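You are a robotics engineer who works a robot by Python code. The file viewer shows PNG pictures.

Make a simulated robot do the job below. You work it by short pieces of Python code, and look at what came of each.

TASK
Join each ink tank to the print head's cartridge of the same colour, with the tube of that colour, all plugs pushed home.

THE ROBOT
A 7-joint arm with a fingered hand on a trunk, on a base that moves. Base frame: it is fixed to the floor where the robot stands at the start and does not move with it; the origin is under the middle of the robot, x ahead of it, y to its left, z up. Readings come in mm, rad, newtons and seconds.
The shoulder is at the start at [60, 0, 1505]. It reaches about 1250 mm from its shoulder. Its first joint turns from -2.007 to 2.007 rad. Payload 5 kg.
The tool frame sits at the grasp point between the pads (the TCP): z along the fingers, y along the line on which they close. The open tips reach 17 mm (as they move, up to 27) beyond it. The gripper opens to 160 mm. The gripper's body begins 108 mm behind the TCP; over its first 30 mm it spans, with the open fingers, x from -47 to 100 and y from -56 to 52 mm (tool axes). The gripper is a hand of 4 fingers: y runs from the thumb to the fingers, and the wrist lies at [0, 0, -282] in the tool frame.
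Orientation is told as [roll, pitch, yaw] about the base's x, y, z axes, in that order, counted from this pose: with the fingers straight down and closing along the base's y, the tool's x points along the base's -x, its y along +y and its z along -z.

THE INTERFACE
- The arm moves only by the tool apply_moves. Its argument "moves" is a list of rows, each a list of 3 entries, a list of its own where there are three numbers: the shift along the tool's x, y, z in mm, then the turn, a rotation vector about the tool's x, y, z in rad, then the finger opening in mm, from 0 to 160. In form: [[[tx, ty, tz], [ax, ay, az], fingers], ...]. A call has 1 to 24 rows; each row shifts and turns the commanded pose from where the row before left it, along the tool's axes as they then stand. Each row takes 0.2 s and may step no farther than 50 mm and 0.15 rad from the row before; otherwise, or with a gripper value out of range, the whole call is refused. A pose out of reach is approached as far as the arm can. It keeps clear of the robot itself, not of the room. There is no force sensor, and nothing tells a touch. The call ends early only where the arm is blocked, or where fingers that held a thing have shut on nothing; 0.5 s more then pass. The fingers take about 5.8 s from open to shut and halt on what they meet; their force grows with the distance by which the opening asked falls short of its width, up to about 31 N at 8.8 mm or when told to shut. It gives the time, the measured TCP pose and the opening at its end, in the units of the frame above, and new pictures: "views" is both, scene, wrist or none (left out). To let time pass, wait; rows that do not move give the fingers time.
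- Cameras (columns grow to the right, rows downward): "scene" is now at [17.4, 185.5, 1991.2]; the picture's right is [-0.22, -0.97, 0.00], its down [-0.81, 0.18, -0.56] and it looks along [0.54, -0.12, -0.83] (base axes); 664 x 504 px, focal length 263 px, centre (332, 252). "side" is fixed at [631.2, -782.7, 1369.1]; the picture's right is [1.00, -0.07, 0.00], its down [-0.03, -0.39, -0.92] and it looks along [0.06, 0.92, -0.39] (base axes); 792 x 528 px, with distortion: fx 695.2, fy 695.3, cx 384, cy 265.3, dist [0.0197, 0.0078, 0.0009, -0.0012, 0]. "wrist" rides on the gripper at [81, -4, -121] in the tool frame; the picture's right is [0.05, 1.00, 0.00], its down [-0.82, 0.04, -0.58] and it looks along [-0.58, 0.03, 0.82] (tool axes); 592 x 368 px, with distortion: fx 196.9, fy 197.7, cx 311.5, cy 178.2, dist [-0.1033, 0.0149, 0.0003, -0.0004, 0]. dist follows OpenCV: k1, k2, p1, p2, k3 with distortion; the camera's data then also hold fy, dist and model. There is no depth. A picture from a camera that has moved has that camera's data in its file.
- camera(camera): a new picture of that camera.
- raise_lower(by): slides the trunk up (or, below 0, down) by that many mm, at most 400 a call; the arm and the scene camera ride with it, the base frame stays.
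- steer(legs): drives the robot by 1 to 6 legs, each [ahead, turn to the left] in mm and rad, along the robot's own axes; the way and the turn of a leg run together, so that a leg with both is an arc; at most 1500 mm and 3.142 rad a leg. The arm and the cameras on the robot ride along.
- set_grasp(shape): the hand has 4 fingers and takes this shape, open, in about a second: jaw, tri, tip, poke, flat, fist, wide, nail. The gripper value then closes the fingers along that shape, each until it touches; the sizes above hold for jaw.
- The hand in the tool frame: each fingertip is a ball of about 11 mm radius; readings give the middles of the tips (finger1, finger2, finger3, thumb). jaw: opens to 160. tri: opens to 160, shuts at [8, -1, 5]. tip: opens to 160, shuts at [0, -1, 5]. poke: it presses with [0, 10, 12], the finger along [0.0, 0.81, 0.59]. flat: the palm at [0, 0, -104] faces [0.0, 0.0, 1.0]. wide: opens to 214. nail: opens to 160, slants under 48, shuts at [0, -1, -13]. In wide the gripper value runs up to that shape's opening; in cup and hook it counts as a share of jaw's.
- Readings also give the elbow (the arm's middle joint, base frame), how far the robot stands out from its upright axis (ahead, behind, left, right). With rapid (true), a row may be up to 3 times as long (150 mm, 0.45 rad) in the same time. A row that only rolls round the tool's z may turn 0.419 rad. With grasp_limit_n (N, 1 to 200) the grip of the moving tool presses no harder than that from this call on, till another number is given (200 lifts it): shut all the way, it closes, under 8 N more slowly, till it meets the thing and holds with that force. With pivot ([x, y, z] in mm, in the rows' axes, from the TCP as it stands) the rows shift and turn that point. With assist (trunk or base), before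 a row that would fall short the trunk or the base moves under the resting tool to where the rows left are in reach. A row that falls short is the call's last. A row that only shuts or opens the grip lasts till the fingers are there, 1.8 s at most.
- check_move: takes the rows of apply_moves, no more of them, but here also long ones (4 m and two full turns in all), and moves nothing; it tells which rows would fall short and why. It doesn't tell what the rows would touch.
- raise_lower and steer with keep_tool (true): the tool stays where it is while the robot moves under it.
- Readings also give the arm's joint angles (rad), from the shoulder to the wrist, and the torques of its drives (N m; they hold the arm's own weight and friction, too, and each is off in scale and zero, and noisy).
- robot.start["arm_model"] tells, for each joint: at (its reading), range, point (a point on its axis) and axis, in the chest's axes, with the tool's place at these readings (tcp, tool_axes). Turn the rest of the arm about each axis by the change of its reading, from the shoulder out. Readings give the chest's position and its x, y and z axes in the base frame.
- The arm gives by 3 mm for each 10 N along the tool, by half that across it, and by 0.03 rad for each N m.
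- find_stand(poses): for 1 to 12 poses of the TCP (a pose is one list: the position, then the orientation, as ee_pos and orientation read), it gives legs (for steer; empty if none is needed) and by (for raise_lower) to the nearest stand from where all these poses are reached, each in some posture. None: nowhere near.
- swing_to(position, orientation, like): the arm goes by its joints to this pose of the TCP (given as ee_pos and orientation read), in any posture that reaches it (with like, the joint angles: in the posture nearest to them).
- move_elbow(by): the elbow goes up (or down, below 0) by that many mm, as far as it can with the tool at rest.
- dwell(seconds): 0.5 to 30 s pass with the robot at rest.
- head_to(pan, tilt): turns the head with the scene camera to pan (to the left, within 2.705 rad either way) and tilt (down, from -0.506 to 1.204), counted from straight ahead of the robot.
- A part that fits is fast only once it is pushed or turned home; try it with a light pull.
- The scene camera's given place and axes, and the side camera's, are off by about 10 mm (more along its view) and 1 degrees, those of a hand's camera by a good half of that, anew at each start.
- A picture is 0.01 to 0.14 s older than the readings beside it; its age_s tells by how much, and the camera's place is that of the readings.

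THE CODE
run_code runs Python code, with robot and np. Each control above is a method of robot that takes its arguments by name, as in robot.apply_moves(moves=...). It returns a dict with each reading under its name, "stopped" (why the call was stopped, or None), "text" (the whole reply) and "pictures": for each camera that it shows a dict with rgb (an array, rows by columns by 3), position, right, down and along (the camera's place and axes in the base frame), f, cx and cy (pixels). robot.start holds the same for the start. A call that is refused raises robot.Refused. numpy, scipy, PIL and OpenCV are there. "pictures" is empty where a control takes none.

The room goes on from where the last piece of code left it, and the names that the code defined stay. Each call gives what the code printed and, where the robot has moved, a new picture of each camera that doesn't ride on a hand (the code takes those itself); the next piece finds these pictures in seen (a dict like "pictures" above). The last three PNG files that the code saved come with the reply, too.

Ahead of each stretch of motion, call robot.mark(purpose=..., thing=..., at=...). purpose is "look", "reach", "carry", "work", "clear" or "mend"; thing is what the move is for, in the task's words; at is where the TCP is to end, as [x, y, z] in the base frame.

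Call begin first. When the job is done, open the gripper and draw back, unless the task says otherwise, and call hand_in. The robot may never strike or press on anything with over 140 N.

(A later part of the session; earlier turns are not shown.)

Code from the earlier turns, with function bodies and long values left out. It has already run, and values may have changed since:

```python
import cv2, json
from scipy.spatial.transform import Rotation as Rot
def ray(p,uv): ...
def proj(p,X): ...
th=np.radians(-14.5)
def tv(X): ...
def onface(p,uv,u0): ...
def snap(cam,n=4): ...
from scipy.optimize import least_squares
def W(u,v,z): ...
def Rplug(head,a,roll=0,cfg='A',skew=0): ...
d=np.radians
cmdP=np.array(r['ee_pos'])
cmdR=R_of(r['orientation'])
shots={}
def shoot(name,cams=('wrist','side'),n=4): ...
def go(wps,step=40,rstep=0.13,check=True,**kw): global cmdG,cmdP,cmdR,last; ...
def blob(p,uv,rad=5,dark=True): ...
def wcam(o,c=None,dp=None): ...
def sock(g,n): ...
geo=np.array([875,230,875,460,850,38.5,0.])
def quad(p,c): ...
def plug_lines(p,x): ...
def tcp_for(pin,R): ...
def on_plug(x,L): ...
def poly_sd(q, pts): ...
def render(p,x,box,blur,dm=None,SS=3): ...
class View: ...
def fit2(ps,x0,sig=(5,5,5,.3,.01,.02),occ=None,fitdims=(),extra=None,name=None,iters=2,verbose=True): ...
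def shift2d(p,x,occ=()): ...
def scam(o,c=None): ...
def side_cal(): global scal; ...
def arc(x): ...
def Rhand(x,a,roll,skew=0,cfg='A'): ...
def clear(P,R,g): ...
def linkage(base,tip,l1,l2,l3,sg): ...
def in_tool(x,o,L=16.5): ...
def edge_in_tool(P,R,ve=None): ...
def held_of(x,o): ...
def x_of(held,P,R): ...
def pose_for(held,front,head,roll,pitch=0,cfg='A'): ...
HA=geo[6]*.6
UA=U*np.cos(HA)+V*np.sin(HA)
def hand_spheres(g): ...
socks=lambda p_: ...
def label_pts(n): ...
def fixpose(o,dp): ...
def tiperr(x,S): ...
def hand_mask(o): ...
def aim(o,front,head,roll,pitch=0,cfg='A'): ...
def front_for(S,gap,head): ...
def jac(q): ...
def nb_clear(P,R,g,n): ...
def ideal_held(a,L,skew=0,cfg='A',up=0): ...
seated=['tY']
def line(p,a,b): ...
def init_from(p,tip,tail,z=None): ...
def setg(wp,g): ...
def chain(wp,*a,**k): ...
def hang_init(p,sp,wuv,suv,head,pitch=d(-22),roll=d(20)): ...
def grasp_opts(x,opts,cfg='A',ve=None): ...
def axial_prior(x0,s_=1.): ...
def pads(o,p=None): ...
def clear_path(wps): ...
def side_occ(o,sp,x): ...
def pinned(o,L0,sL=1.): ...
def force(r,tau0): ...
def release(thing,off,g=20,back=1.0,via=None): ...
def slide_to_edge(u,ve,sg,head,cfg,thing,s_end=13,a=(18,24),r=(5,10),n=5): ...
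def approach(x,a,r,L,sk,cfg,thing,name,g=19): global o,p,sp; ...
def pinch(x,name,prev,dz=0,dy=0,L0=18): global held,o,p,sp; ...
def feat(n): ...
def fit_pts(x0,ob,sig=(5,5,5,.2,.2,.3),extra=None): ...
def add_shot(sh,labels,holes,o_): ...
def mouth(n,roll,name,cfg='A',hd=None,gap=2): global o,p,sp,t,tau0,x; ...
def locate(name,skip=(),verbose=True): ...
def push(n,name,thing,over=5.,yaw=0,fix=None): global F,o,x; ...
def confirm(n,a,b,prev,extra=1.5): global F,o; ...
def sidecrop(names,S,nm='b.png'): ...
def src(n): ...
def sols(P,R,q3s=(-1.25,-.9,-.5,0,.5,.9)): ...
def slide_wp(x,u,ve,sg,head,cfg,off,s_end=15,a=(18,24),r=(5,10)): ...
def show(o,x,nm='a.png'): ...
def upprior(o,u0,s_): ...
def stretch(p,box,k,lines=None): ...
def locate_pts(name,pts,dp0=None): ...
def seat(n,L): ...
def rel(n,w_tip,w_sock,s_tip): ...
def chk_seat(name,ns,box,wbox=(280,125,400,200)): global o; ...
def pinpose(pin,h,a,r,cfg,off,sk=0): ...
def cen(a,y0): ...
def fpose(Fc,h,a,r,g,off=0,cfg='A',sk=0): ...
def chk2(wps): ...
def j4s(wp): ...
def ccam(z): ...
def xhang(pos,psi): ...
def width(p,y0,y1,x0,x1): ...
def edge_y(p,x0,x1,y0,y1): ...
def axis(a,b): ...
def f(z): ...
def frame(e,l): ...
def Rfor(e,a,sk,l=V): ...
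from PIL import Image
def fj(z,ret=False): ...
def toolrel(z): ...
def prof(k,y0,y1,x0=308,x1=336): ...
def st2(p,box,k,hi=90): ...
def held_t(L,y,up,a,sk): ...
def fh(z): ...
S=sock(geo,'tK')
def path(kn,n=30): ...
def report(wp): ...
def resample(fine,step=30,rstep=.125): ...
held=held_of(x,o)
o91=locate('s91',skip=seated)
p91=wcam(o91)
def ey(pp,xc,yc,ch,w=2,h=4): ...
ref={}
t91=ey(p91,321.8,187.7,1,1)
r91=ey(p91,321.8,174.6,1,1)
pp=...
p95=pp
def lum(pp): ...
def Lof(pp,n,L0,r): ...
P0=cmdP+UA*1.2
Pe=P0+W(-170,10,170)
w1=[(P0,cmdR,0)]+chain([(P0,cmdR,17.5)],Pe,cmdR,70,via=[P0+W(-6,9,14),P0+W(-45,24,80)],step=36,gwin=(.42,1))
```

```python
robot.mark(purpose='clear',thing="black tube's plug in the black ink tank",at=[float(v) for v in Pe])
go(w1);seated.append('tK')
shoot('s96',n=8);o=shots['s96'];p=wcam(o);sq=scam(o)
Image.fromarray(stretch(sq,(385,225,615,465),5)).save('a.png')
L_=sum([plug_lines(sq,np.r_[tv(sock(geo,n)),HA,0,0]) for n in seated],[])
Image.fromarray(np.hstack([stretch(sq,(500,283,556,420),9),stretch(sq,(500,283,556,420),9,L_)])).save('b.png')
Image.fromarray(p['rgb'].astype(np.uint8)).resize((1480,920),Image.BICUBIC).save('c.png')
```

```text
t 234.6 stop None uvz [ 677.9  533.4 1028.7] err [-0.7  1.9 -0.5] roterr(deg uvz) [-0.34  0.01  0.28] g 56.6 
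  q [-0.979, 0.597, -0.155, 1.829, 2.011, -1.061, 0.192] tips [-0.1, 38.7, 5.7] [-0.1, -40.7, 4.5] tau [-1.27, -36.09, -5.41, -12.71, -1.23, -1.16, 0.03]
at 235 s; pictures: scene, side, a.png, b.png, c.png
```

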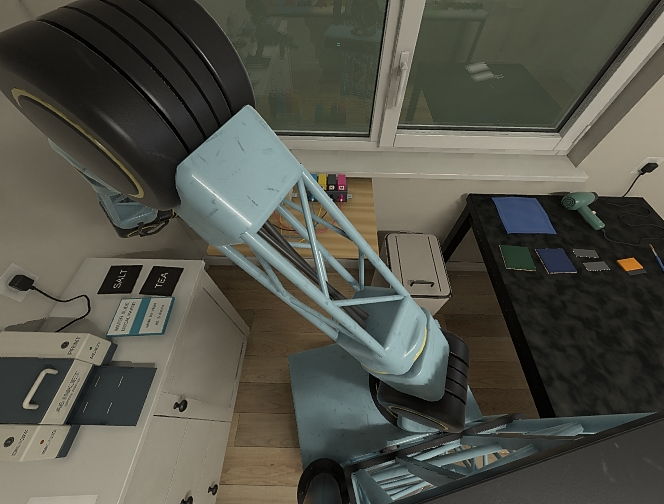

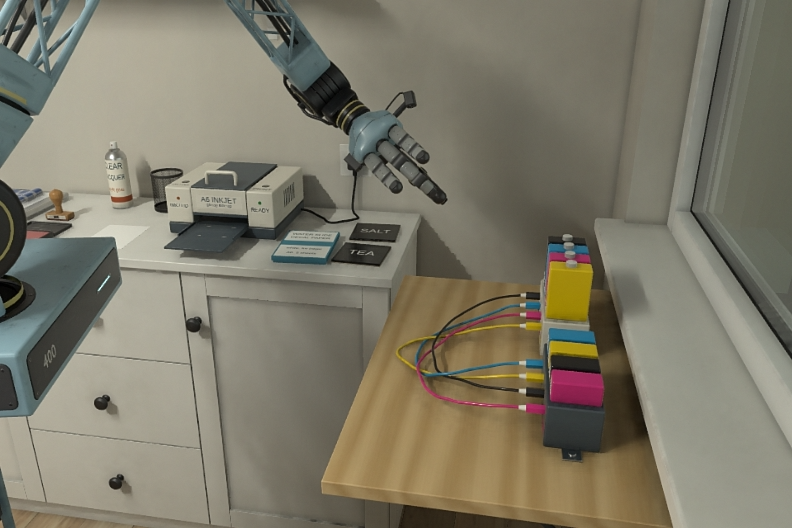

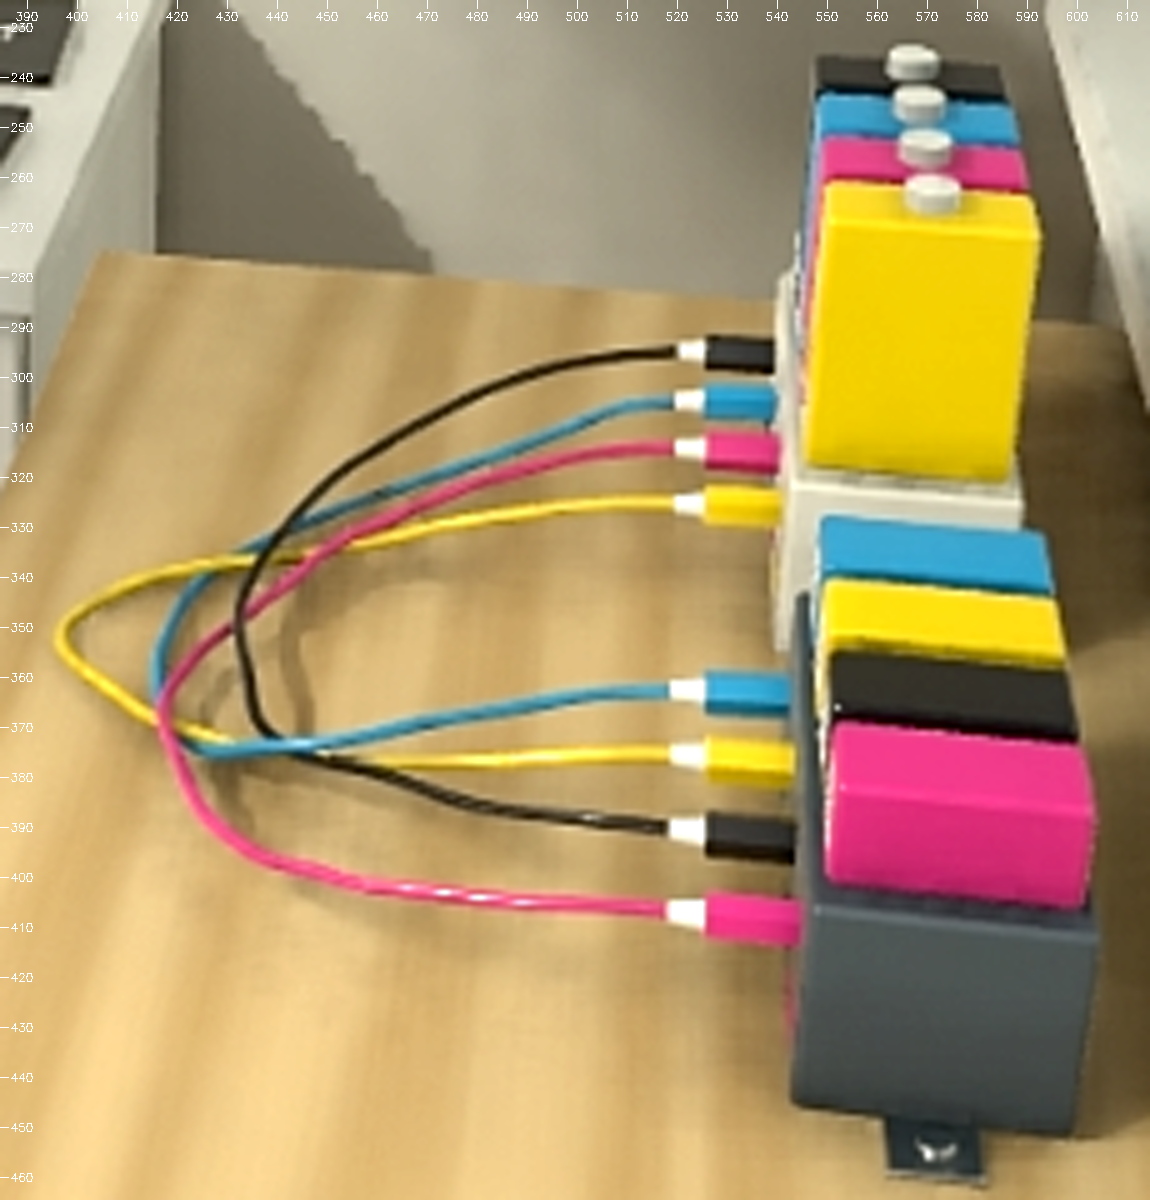

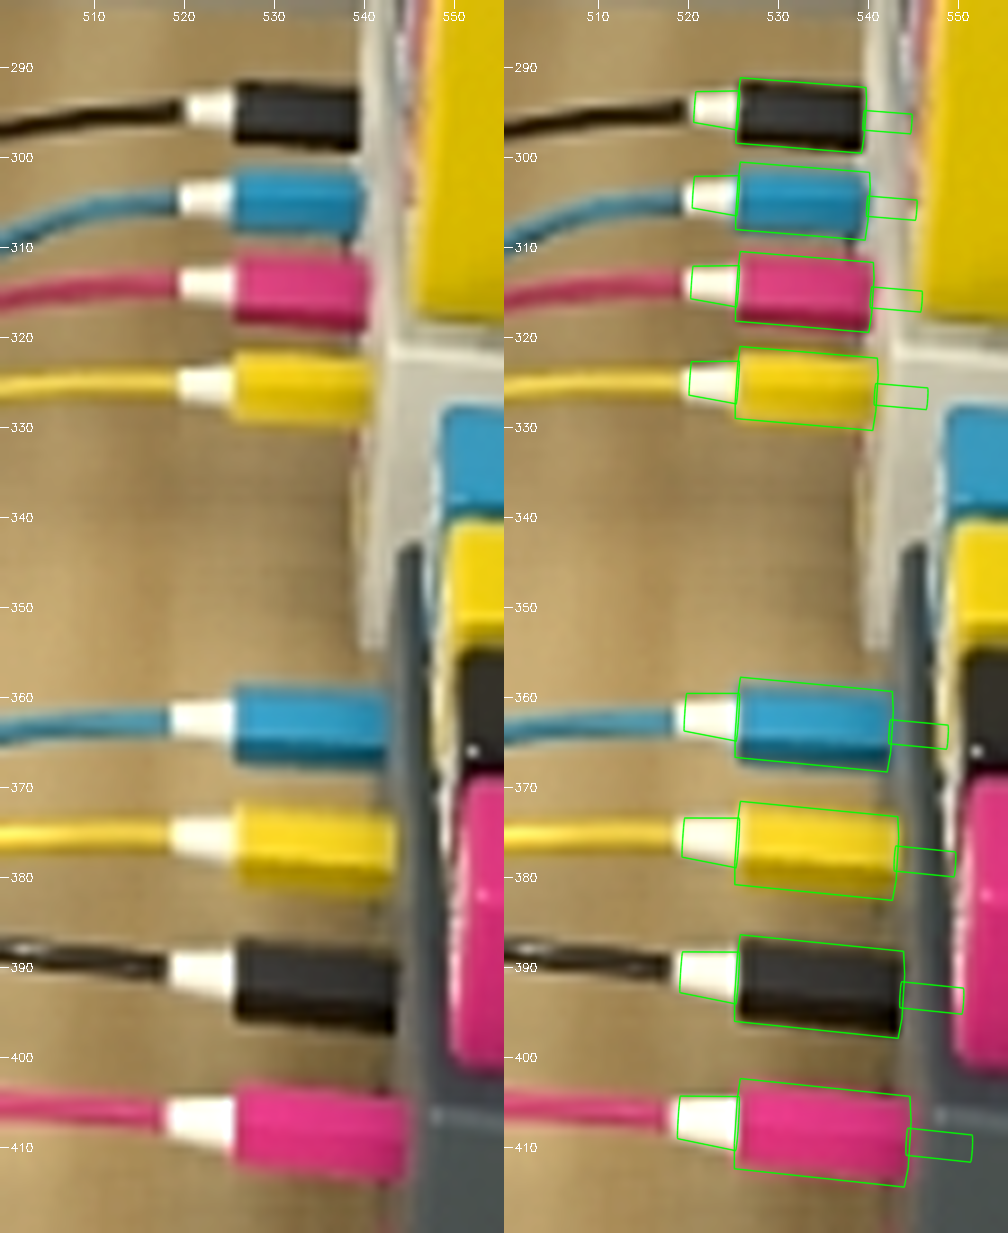

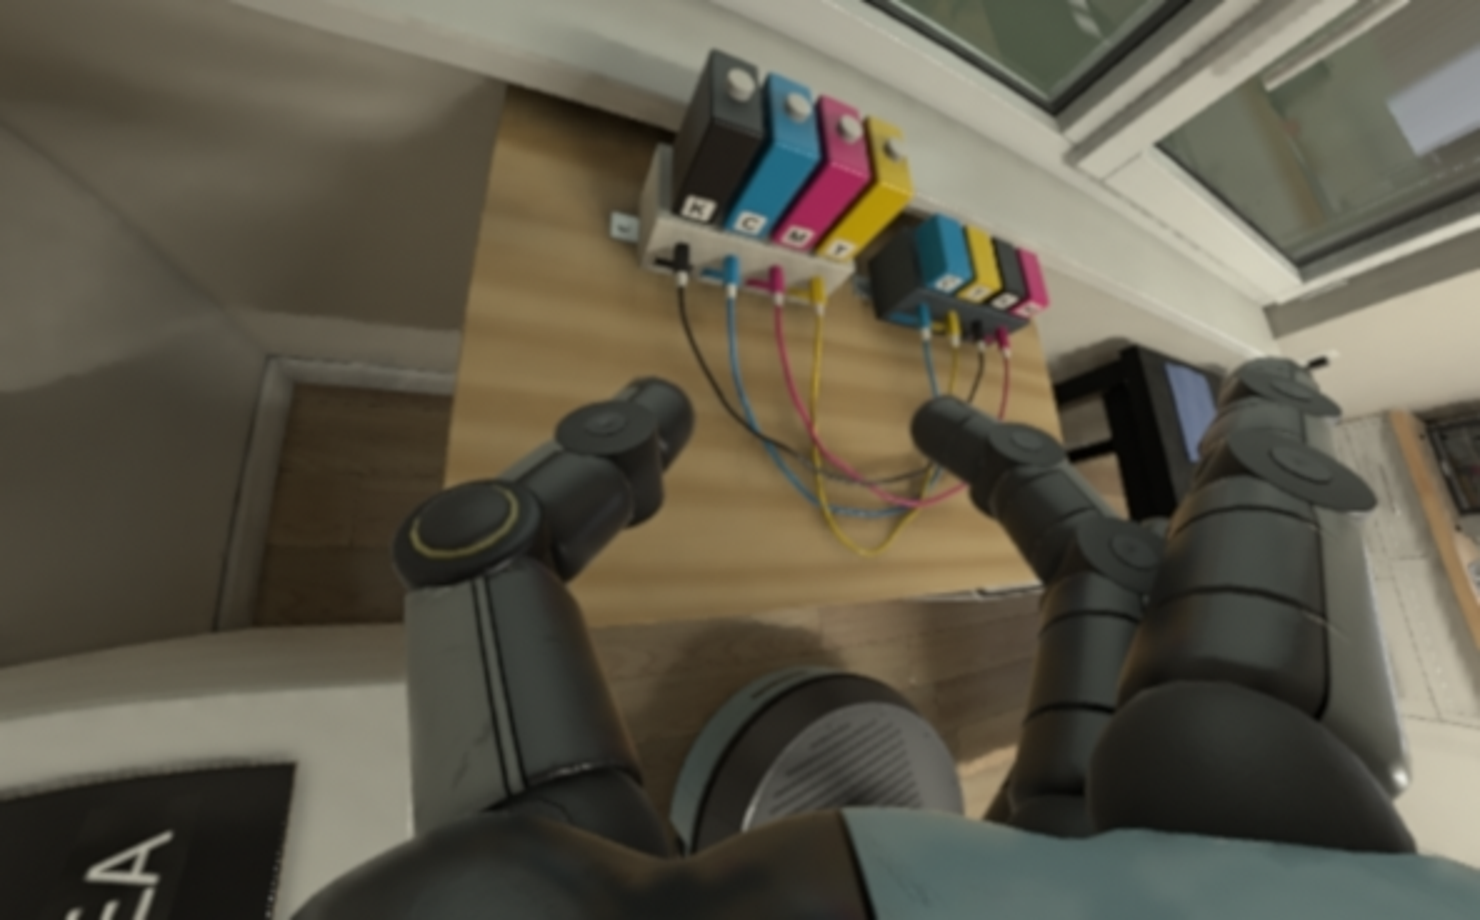

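```python
sq=scam(snap('side',16))
def ex(pp,xc,yc,w,h=2.2):
    xs=np.arange(-h,h+.01,.2)+xc;ys=np.arange(-.5,.6,.5)+yc
    im=(np.clip(pp['rgb'],0,255).astype(np.float32)@np.array(w,np.float32))
    g=cv2.remap(im,*[a.astype(np.float32) for a in np.meshgrid(xs,ys)],cv2.INTER_CUBIC).mean(0)
    dg=np.abs(np.diff(g));dg=np.clip(dg-.25*dg.max(),0,None);return ((xs[1:]+xs[:-1])/2*dg).sum()/dg.sum()
def depths(sq,ns):
    for n in ns:
        S_=sock(geo,n);out=[]
        for L0 in (23.7,33.):
            L=L0
            for it in range(3):
                uv=proj(sq,S_-UA*L);k=proj(sq,S_-UA*(L+1))[0]-uv[0];L+=(ex(sq,*uv,(.299,.587,.114))-uv[0])/k
            out.append(round(L,2))
        print(n,out,'mean %.2f'%np.mean(out))
depths(sq,['tK','tC','tM','tY','hC','hY','hK','hM'])
for k in ('s77','s78','s80','s83','s86','s88','s91'):
    if k in shots: print(k);depths(scam(shots[k]),['tC','tM','tY'])
Image.fromarray(stretch(sq,(512,288,550,334),24)).save('a.png')
p=wcam(shoot('s97',n=12));Image.fromarray(stretch(p,(255,85,345,140),13)).save('b.png');print(shots['s97']['g'])
```

```text
tK [np.float64(23.7), np.float64(32.77)] mean 28.23
tC [np.float64(23.86), np.float64(33.66)] mean 28.76
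tM [np.float64(23.55), np.float64(33.3)] mean 28.42
tY [np.float64(23.66), np.float64(33.06)] mean 28.36
hC [np.float64(23.59), np.float64(33.47)] mean 28.53
hY [np.float64(23.0), np.float64(33.06)] mean 28.03
hK [np.float64(23.54), np.float64(32.92)] mean 28.23
hM [np.float64(23.59), np.float64(32.97)] mean 28.28
s77
tC [np.float64(21.76), np.float64(34.7)] mean 28.23
tM [np.float64(23.41), np.float64(33.3)] mean 28.35
tY [np.float64(23.67), np.float64(32.95)] mean 28.31
s78
tC [np.float64(23.83), np.float64(33.65)] mean 28.74
tM [np.float64(23.49), np.float64(33.25)] mean 28.37
tY [np.float64(23.66), np.float64(33.01)] mean 28.34
s80
tC [np.float64(23.83), np.float64(33.65)] mean 28.74
tM [np.float64(23.54), np.float64(33.26)] mean 28.40
tY [np.float64(23.67), np.float64(33.01)] mean 28.34
s83
tC [np.float64(23.87), np.float64(33.66)] mean 28.77
tM [np.float64(23.51), np.float64(33.29)] mean 28.40
tY [np.float64(19.03), np.float64(31.51)] mean 25.27
s86
tC [np.float64(23.86), np.float64(33.64)] mean 28.75
tM [np.float64(23.5), np.float64(33.28)] mean 28.39
tY [np.float64(23.23), np.float64(31.53)] mean 27.38
s88
tC [np.float64(23.85), np.float64(33.64)] mean 28.75
tM [np.float64(23.53), np.float64(33.29)] mean 28.41
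tY [np.float64(23.65), np.float64(33.05)] mean 28.35
s91
tC [np.float64(23.85), np.float64(33.65)] mean 28.75
tM [np.float64(23.54), np.float64(33.29)] mean 28.41
tY [np.float64(23.66), np.float64(33.05)] mean 28.35
56.6
at 235 s; pictures: a.png, b.png
```

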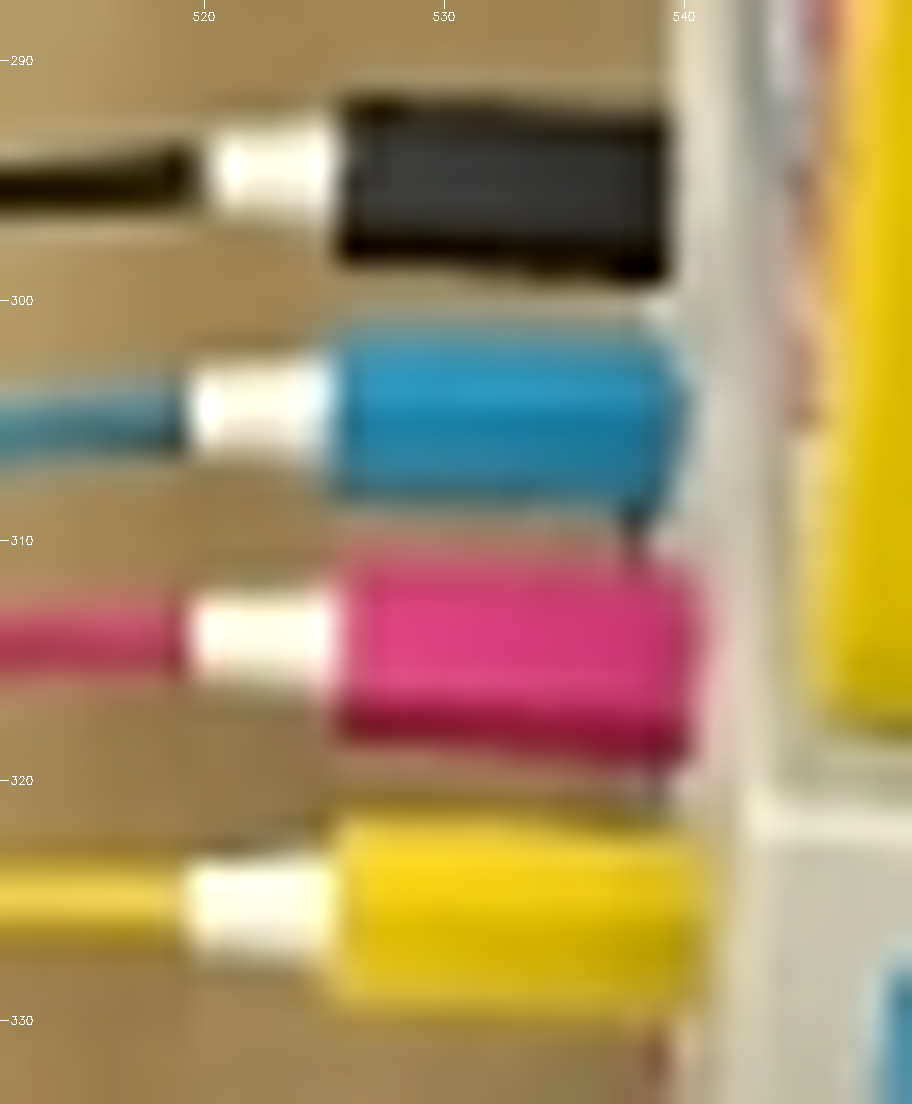

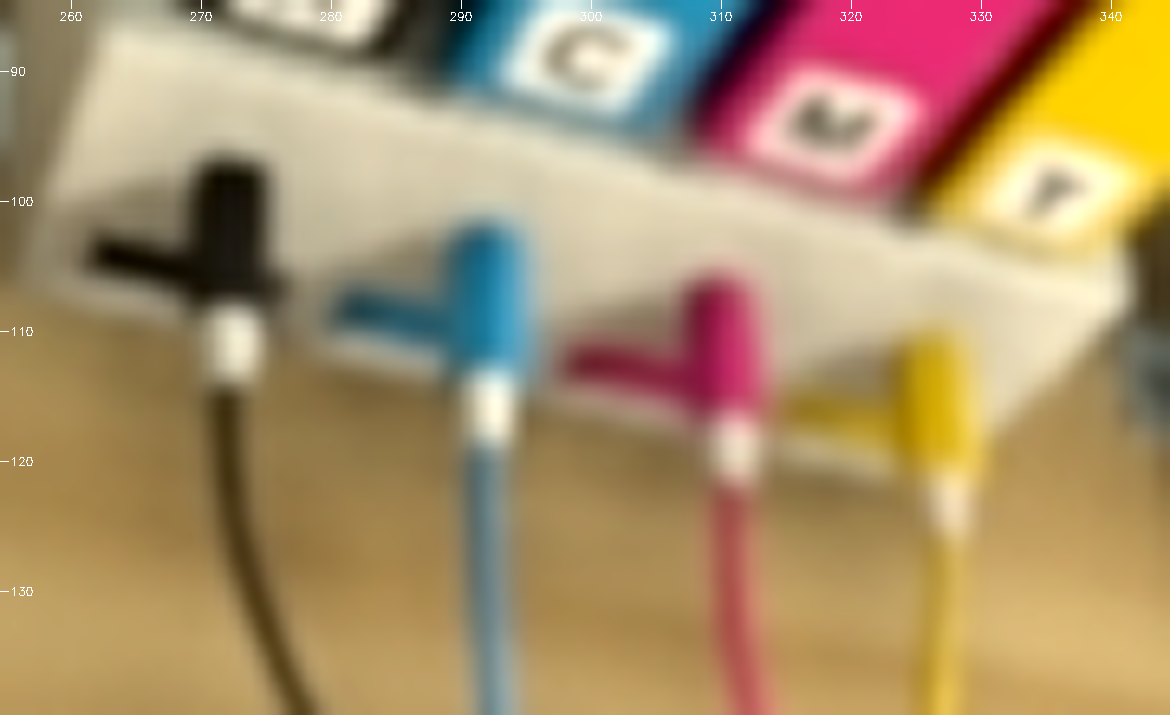

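```python
L_=sum([plug_lines(p91,np.r_[tv(sock(geo,n)),HA,0,0]) for n in ('tC','tM','tY')],[])
Image.fromarray(np.vstack([stretch(p91,(310,118,425,182),11),stretch(p91,(310,118,425,182),11,L_)])).save('a.png')
ims=[stretch(wcam(shots[k]),(285,110,395,200),5) for k in ('s53','s54','s55','s56','s74','s75','s76','s76b','s77')]
Image.fromarray(np.vstack([np.hstack(ims[i:i+3]) for i in (0,3,6)])).save('b.png')
for k in shots:
    s=shots[k]
    if k in ('s53','s54','s55','s56','s57','s61','s62','s63','s64','s65','s66','s67','s74','s75','s76','s76b','s77','s78','s79'): print(k,tv(s['P']).round(1),s['g'],list(s.keys()))
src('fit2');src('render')
```

```text
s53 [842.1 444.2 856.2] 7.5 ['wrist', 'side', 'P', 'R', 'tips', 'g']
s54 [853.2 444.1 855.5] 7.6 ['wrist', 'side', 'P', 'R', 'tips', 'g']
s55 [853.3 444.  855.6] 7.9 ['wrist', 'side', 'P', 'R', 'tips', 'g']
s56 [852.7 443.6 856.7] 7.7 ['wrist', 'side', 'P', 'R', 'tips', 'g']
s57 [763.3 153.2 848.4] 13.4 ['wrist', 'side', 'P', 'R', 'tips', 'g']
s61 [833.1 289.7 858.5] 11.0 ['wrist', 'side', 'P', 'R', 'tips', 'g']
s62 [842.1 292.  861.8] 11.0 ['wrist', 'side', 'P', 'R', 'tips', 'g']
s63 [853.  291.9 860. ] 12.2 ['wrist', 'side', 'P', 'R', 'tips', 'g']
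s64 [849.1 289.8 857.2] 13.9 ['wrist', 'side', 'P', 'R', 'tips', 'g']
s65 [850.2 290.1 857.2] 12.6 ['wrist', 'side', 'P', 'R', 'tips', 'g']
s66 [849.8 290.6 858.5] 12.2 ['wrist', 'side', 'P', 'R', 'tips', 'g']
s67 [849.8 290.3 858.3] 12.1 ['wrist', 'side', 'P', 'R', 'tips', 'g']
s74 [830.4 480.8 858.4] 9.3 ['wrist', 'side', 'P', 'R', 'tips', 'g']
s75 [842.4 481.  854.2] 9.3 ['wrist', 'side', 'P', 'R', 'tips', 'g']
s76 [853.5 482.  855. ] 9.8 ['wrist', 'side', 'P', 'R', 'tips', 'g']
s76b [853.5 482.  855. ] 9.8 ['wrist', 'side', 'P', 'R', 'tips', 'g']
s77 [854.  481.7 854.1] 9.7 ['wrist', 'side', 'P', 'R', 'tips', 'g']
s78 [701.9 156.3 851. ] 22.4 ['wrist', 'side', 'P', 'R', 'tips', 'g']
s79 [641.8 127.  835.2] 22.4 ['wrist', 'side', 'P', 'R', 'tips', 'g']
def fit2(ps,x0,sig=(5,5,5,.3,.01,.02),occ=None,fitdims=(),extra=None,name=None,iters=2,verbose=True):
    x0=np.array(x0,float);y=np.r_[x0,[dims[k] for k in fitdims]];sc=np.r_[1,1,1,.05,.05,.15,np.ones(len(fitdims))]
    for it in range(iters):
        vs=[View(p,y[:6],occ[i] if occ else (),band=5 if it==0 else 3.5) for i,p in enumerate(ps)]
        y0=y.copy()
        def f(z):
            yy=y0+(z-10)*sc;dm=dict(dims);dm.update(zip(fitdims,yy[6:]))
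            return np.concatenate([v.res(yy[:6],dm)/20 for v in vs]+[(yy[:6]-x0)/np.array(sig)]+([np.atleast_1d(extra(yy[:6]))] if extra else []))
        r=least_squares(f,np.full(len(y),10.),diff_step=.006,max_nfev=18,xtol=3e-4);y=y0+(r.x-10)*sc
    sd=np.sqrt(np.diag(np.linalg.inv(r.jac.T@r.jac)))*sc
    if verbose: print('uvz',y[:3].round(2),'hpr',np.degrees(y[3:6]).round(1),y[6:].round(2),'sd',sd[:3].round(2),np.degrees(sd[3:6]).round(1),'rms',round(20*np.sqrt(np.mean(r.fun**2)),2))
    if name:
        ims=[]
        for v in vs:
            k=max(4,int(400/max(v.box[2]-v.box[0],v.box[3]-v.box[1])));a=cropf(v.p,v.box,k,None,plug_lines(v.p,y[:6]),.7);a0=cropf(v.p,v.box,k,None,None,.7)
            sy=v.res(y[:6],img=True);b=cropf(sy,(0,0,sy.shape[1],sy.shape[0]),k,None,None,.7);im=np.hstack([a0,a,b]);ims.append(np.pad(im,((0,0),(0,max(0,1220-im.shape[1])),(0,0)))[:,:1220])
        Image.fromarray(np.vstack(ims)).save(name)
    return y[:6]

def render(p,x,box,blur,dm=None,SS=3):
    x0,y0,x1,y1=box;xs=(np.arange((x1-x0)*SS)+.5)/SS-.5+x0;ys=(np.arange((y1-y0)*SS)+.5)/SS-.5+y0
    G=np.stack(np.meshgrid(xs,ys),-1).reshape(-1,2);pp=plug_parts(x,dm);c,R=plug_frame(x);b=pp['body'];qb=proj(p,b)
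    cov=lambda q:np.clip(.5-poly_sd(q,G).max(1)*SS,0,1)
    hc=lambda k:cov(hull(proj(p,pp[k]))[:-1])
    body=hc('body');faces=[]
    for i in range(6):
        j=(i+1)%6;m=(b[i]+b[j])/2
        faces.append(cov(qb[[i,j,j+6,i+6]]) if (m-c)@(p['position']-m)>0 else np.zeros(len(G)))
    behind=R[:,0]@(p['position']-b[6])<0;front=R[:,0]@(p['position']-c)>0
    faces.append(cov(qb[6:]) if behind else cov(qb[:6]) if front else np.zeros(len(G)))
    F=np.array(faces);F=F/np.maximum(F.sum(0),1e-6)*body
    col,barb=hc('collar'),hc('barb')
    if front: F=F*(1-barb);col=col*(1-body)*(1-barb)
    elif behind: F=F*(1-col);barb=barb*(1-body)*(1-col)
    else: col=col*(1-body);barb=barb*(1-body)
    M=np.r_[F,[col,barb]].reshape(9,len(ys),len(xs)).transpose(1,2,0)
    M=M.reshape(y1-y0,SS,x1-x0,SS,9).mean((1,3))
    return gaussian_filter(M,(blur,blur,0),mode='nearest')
at 235 s; pictures: a.png, b.png
```

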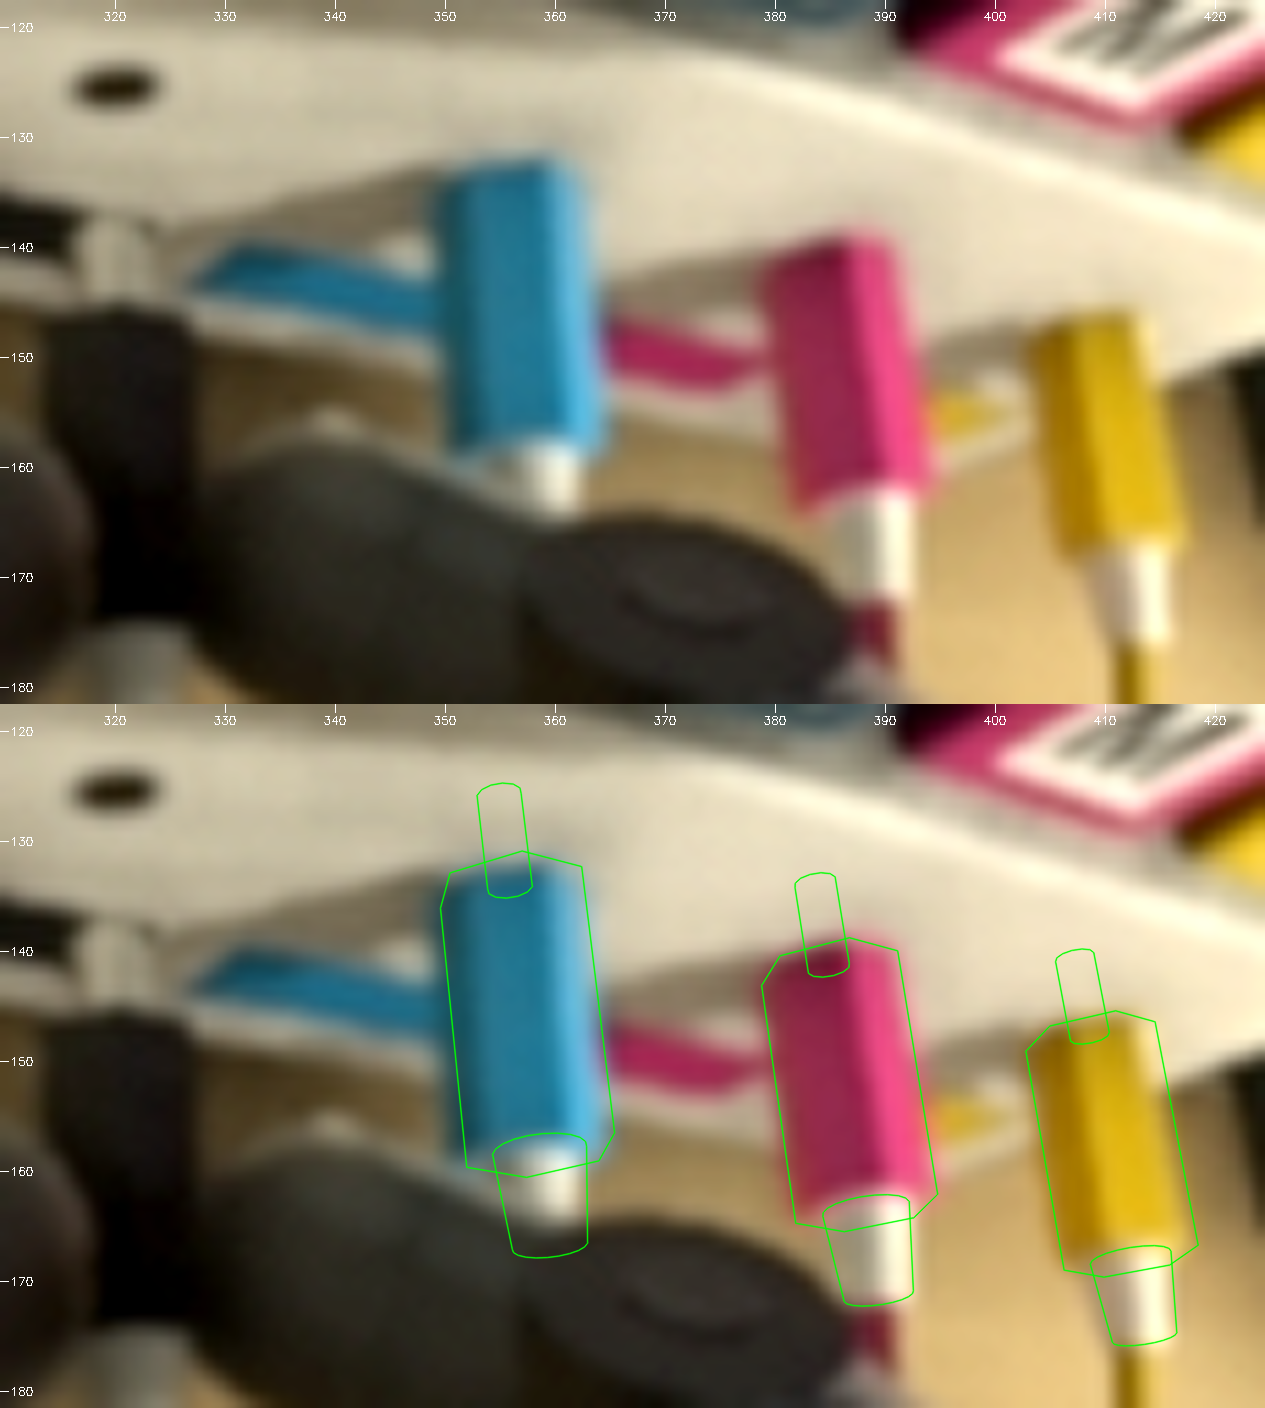

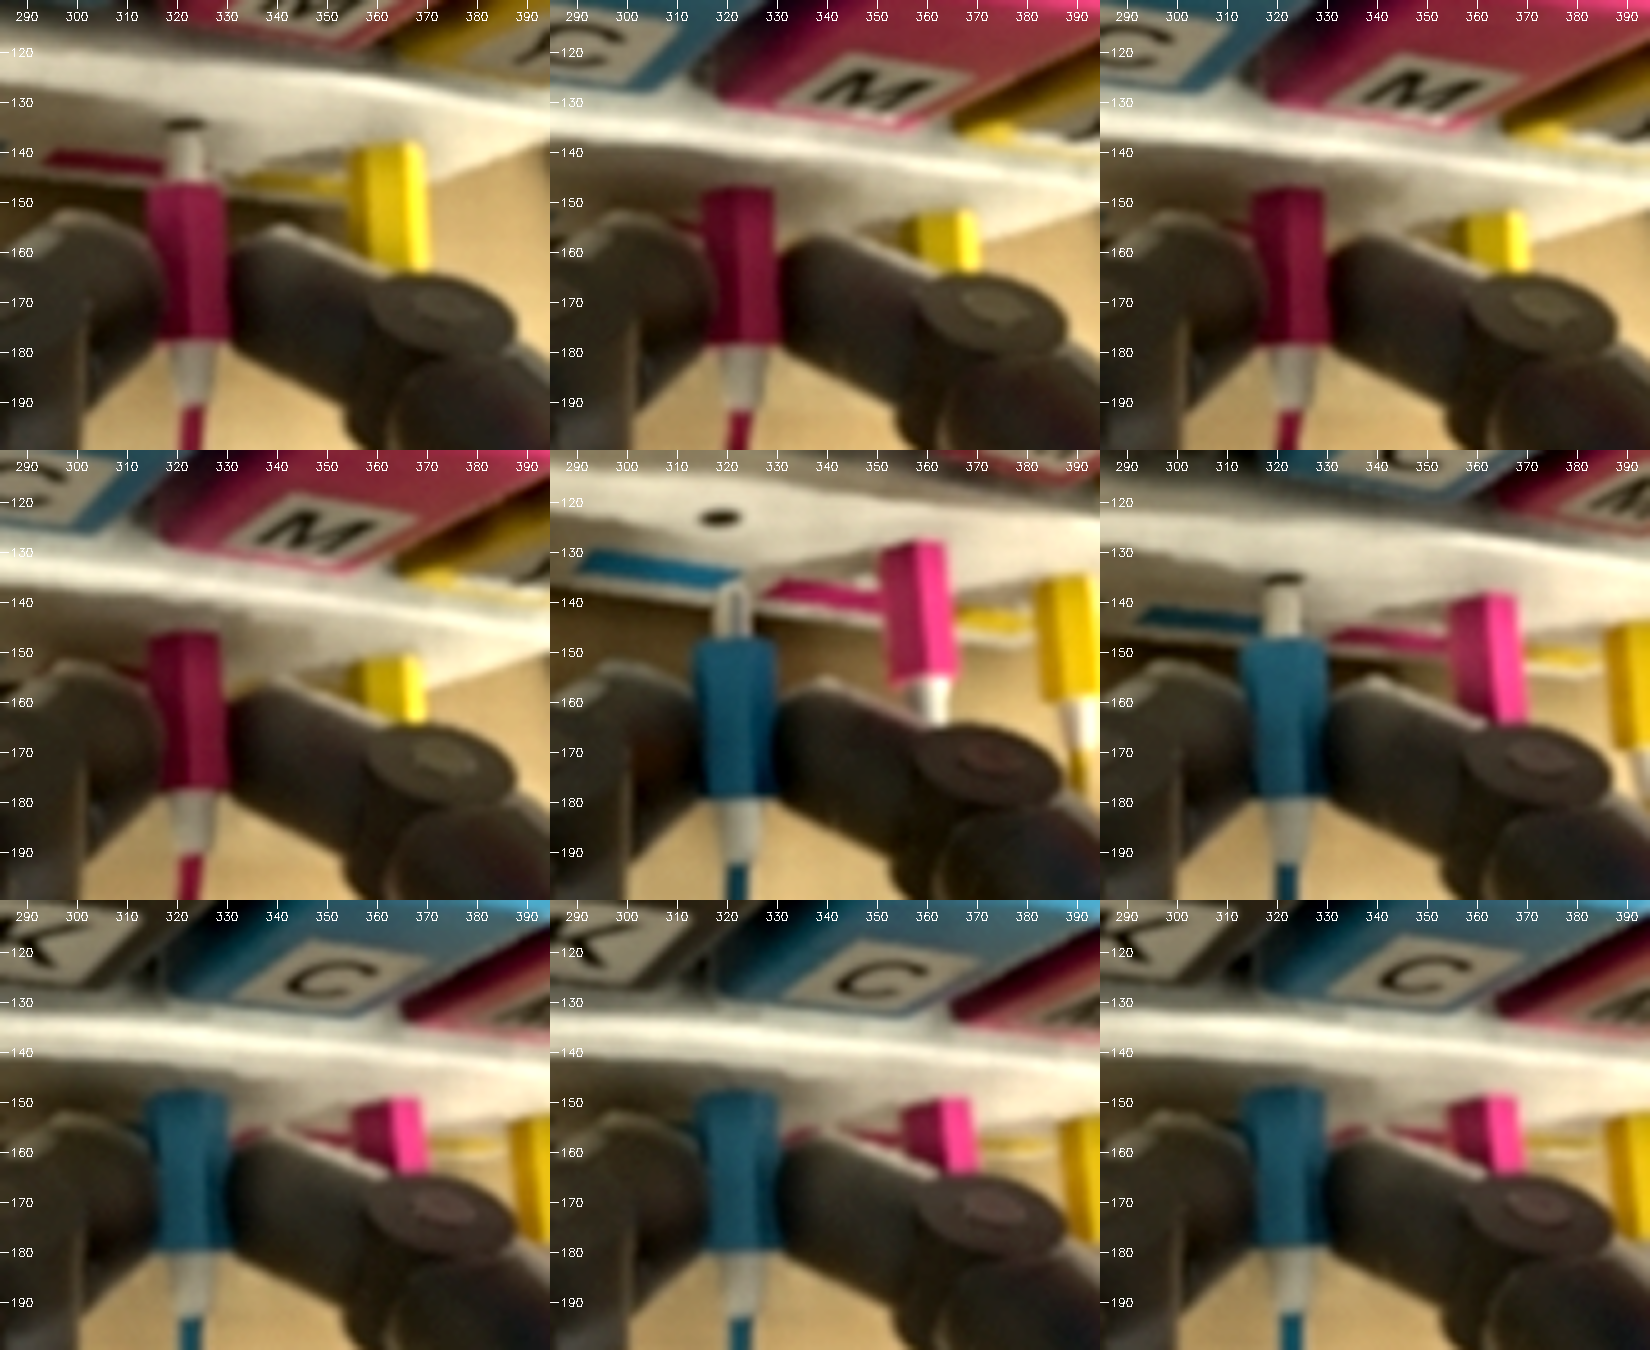

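```python
for n in ['tK','tC','tM','tY','hC','hY','hK','hM']:
    S_=sock(geo,n);uv=proj(sq,S_-UA*28);y=int(round(uv[1]))
    g=sq['rgb'][y-1:y+2,514:530].astype(float)@np.array([.299,.587,.114])
    print(n,'model tail %.2f rear %.2f y %.2f'%(proj(sq,S_-UA*33)[0],proj(sq,S_-UA*23.7)[0],uv[1]));print(g.round(0).astype(int))
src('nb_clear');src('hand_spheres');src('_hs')
```

```text
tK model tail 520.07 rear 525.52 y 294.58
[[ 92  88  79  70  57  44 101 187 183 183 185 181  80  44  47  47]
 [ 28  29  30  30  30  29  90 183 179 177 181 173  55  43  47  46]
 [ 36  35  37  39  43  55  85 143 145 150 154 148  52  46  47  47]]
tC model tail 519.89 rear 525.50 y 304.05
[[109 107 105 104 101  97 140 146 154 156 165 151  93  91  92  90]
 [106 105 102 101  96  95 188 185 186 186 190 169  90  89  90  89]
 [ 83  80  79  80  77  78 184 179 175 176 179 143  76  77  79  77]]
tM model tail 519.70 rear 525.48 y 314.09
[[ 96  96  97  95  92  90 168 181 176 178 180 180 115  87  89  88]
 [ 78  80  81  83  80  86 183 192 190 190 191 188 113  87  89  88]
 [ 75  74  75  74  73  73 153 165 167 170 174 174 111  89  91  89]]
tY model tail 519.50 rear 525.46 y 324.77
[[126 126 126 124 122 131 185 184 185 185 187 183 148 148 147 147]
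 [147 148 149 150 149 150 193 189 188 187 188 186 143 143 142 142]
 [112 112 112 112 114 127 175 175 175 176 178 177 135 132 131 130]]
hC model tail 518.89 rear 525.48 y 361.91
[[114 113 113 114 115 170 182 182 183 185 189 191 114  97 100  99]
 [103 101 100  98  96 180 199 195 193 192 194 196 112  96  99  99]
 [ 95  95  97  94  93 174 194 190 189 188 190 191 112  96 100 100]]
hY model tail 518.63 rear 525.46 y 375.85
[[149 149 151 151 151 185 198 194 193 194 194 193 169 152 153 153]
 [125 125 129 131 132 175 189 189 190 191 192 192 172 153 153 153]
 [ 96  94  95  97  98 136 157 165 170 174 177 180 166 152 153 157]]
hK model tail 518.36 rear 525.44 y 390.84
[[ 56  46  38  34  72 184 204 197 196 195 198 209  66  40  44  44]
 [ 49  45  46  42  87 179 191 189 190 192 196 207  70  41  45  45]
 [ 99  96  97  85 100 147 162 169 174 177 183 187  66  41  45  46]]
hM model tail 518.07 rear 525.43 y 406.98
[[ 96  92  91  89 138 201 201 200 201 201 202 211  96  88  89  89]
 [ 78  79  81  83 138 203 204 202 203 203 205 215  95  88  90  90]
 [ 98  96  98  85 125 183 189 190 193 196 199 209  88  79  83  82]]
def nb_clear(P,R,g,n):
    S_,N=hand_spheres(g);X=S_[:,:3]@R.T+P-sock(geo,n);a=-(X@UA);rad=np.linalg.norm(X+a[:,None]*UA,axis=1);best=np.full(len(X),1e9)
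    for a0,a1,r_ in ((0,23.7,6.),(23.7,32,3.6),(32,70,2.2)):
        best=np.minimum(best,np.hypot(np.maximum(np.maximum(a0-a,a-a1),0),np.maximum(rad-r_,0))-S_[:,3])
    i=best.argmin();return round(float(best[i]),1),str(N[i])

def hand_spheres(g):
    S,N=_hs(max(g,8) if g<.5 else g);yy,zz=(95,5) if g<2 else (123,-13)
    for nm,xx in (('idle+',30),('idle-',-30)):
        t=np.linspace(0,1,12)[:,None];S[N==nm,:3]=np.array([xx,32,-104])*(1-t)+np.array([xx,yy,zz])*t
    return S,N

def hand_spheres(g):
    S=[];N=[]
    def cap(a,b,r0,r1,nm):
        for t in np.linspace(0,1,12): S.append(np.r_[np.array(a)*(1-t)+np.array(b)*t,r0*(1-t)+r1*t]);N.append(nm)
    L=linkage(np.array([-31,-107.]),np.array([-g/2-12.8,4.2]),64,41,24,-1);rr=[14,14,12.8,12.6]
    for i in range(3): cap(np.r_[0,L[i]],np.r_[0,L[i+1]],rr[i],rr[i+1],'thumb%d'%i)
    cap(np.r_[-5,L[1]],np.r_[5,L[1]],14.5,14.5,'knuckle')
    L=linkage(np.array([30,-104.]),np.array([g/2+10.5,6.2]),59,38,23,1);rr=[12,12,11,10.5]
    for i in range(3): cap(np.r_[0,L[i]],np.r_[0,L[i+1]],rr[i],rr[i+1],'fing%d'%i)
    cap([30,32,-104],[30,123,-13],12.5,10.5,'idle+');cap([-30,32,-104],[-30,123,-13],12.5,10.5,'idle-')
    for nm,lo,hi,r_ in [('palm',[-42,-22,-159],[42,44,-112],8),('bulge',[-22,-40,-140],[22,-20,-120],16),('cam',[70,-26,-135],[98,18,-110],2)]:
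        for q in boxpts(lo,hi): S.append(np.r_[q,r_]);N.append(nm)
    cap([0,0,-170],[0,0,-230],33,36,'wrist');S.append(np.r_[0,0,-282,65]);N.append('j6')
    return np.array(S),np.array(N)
at 235 s; pictures: none, as the robot has not moved
```

```python
o90=locate('s90',skip=[s for s in seated if s!='tK']);p90=wcam(o90)
o92=locate('s92',skip=seated);p92=wcam(o92)
res={}
for n in ('tC','tM','tY'):
    for r0 in (0,d(30)):
        x0=np.r_[tv(sock(geo,n)),HA,0,r0]
        for nm,ps in (('91',[p91]),('90',[p90]),('side',[sq])):
            print(n,nm,round(np.degrees(r0)),end=' ')
            try:
                xx=fit2(ps,x0,sig=(3,.3,.05,.03,.02,.4),verbose=False);print((xx[:3]-x0[:3]).round(2),np.degrees(xx[3:]).round(1))
            except Exception as ex_: print('ERR',ex_)
for n in ('hC','hY','hM'):
    for r0 in (0,d(30)):
        x0=np.r_[tv(sock(geo,n)),HA,0,r0];xx=fit2([sq],x0,sig=(3,.1,.5,.01,.02,.4),verbose=False);print(n,(xx[:3]-x0[:3]).round(2),np.degrees(xx[3:]).round(1))
```

```text
located ['LtC', 'tK'] dp [ 0.34 -1.45  0.99] [ 0.02 -0.05 -0.04] rms 0.15
located ['LtK'] dp [ 0.42 -1.16  0.65] [ 0.02 -0.02  0.  ] rms 0.15
tC 91 0 [ 0.07  0.62 -0.02] [ 3.9  2.4 15.8]
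tC 90 0 [-1.84  0.01 -0.  ] [ 0.8  0.1 18.4]
tC side 0 [-0.43 -0.32 -0.02] [1.4 0.7 3.8]
tC 91 30 [ 0.09  0.75 -0.02] [ 4.1  2.5 17.1]
tC 90 30 [-1.79  0.   -0.  ] [ 0.8  0.1 19.6]
tC side 30 [-0.37 -0.46 -0.03] [ 1.   0.7 19.3]
tM 91 0 [ 0.45  0.26 -0.01] [ 3.8 -1.3 -7.5]
tM 90 0 [ 0.12 -0.25  0.  ] [ 2.9 -1.9 -8.5]
tM side 0 [ 0.09 -0.05 -0.  ] [ 0.  -0.3  4.7]
tM 91 30 [ 0.46  0.27 -0.01] [ 3.8 -1.3 -7.4]
tM 90 30 [ 0.16 -0.39  0.  ] [ 2.7 -2.1 40.3]
tM side 30 [ 0.1  -0.05 -0.  ] [-0.1 -0.3  5.1]
tY 91 0 [ 0.5   0.81 -0.03] [ 5.  -1.1 16.2]
tY 90 0 [-0.14 -0.14  0.01] [ 4.1 -1.2 10.2]
tY side 0 [ 0.19 -0.21 -0.01] [ 0.3  1.2 17.7]
tY 91 30 [ 0.48  0.83 -0.03] [ 5.  -1.1 16.5]
tY 90 30 [-0.2  -0.15  0.  ] [ 3.9 -1.3 11.1]
tY side 30 [ 0.19 -0.19 -0.01] [ 0.4  1.2 18.2]
hC [0.07 0.   0.14] [ 0.1  2.  -5.7]
hC [ 0.05 -0.   -0.15] [ 0.1  1.4 51.9]
hY [0.43 0.01 0.25] [ -0.2  -0.8 -12.3]
hY [0.43 0.01 0.26] [-0.3 -0.8 48. ]
hM [ 0.08 -0.01 -0.21] [-0.3 -0.2 -6.6]
hM [0.07 0.01 0.09] [-0.2  0.4 29.2]
at 235 s; pictures: none, as the robot has not moved
```

```python
SC=sock(geo,'tC');out=[]
def gp(a,r,sk,L,up,cfg='B'):
    R=Rplug(th+HA,d(a),d(r),cfg,d(sk));upv=np.cross(UA,R[:,1]);upv*=np.sign(upv[2]);upv/=np.linalg.norm(upv)
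    return tcp_for(SC-UA*L+upv*up,R),R
import itertools
for cfg,a,r,sk,L in itertools.product('BA',(20,28,36,44,52),(-10,-5,0,5,10,45),(-8,0,8,16),(19.5,28,31)):
    P_1,R_1=gp(a,r,sk,L,.5,cfg);c={}
    for g in (0,17):
        cc_={k:v for k,v in clear(P_1,R_1,g).items()};cc_.update({k:nb_clear(P_1,R_1,g,k) for k in ('tK','tM','tY')})
        for k,v in cc_.items():
            if k not in c or v[0]<c[k][0]: c[k]=v
    out.append((min(v[0] for v in c.values()),cfg,a,r,sk,L,{k:v for k,v in c.items() if v[0]<6}))
for cfg in 'BA':
  for L in (19.5,28,31):
    for w_ in sorted([w_ for w_ in out if w_[1]==cfg and w_[5]==L],key=lambda w_:-w_[0])[:5]: print(w_)
```

```text
(-2.8, 'B', 52, 45, 8, 19.5, {'tankholder': (4.0, 'thumb2'), 'table': (0.3, 'knuckle'), 'tK': (-2.8, 'thumb1')})
(-3.4, 'B', 52, 45, 16, 19.5, {'tankholder': (1.1, 'thumb2'), 'table': (-2.9, 'knuckle'), 'cabinet': (2.0, 'j6'), 'tK': (-3.4, 'thumb1')})
(-3.8, 'B', 36, -5, 16, 19.5, {'tankholder': (0.9, 'thumb2'), 'table': (3.9, 'idle-'), 'tK': (-2.7, 'thumb2'), 'tM': (-3.8, 'fing2'), 'tY': (-0.9, 'idle-')})
(-3.9, 'B', 28, -5, 16, 19.5, {'tankholder': (0.8, 'thumb2'), 'tK': (-2.1, 'thumb2'), 'tM': (-3.9, 'fing2'), 'tY': (-3.0, 'idle-')})
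(-3.9, 'B', 44, -5, 16, 19.5, {'tankholder': (1.0, 'thumb2'), 'table': (0.6, 'idle-'), 'tK': (-3.5, 'thumb2'), 'tM': (-3.9, 'fing1'), 'tY': (2.3, 'idle-')})
(-1.6, 'B', 52, 45, 8, 28, {'table': (0.3, 'knuckle'), 'tK': (-1.6, 'thumb1')})
(-2.6, 'B', 20, -5, 16, 28, {'tK': (-1.7, 'thumb2'), 'tM': (-2.6, 'fing2'), 'tY': (3.3, 'idle-')})
(-2.8, 'B', 28, -5, 16, 28, {'tK': (-2.1, 'thumb2'), 'tM': (-2.8, 'fing2'), 'tY': (5.0, 'idle-')})
(-2.9, 'B', 52, 45, 16, 28, {'table': (-2.9, 'knuckle'), 'cabinet': (-2.9, 'j6'), 'tK': (-1.1, 'thumb1')})
(-3.1, 'B', 52, 45, 0, 28, {'tanks': (3.8, 'idle+'), 'table': (4.4, 'knuckle'), 'tK': (-3.1, 'thumb1')})
(-1.6, 'B', 52, 45, 8, 31, {'table': (0.3, 'knuckle'), 'tK': (-1.6, 'thumb1')})
(-2.5, 'B', 28, 0, 8, 31, {'tK': (-1.8, 'thumb2'), 'tM': (-1.2, 'fing2'), 'tY': (-2.5, 'idle-')})
(-2.6, 'B', 20, -5, 16, 31, {'tK': (-1.3, 'thumb2'), 'tM': (-2.6, 'fing2')})
(-2.7, 'B', 36, 0, 8, 31, {'tK': (-2.3, 'thumb2'), 'tM': (-1.7, 'fing2'), 'tY': (-2.7, 'idle-')})
(-2.8, 'B', 28, -5, 16, 31, {'tK': (-1.5, 'thumb2'), 'tM': (-2.8, 'fing2')})
(-3.5, 'A', 20, 0, 16, 19.5, {'tankholder': (1.0, 'thumb2'), 'tK': (-1.4, 'fing2'), 'tM': (-3.5, 'thumb2')})
(-3.8, 'A', 36, -5, 16, 19.5, {'tankholder': (1.1, 'thumb2'), 'table': (3.9, 'idle+'), 'tK': (-3.8, 'fing2'), 'tM': (-2.7, 'thumb2')})
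(-3.8, 'A', 36, 5, -8, 19.5, {'tankholder': (5.0, 'fing2'), 'tK': (-3.8, 'fing2'), 'tM': (-3.8, 'thumb2')})
(-3.9, 'A', 28, -5, 16, 19.5, {'tankholder': (1.1, 'thumb2'), 'tK': (-3.9, 'fing2'), 'tM': (-2.1, 'thumb2')})
(-3.9, 'A', 44, -5, 16, 19.5, {'tankholder': (1.2, 'thumb2'), 'table': (0.6, 'idle+'), 'tK': (-3.9, 'fing1'), 'tM': (-3.5, 'thumb2')})
(-2.3, 'A', 20, 5, -8, 28, {'tanks': (1.1, 'idle-'), 'tK': (-2.3, 'fing2'), 'tM': (-2.1, 'thumb2')})
(-2.3, 'A', 28, 5, -8, 28, {'tK': (-2.3, 'fing2'), 'tM': (-1.8, 'thumb2')})
(-2.3, 'A', 36, 5, -8, 28, {'tK': (-2.3, 'fing2'), 'tM': (-1.6, 'thumb2')})
(-2.3, 'A', 44, 5, -8, 28, {'tK': (-2.3, 'fing2'), 'tM': (-2.1, 'thumb2')})
(-2.6, 'A', 20, -5, 16, 28, {'tK': (-2.6, 'fing2'), 'tM': (-1.7, 'thumb2')})
(-1.1, 'A', 20, 5, -8, 31, {'tanks': (3.5, 'idle-'), 'tK': (-0.9, 'fing2'), 'tM': (-1.1, 'thumb2')})
(-1.3, 'A', 28, 5, -8, 31, {'tK': (-0.8, 'fing2'), 'tM': (-1.3, 'thumb2')})
(-1.6, 'A', 36, 5, -8, 31, {'tK': (-1.4, 'fing2'), 'tM': (-1.6, 'thumb2')})
(-1.8, 'A', 20, 0, 8, 31, {'tK': (-0.9, 'fing2'), 'tM': (-1.8, 'thumb2')})
(-1.8, 'A', 28, 0, 8, 31, {'tK': (-1.2, 'fing2'), 'tM': (-1.8, 'thumb2')})
at 235 s; pictures: none, as the robot has not moved
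```

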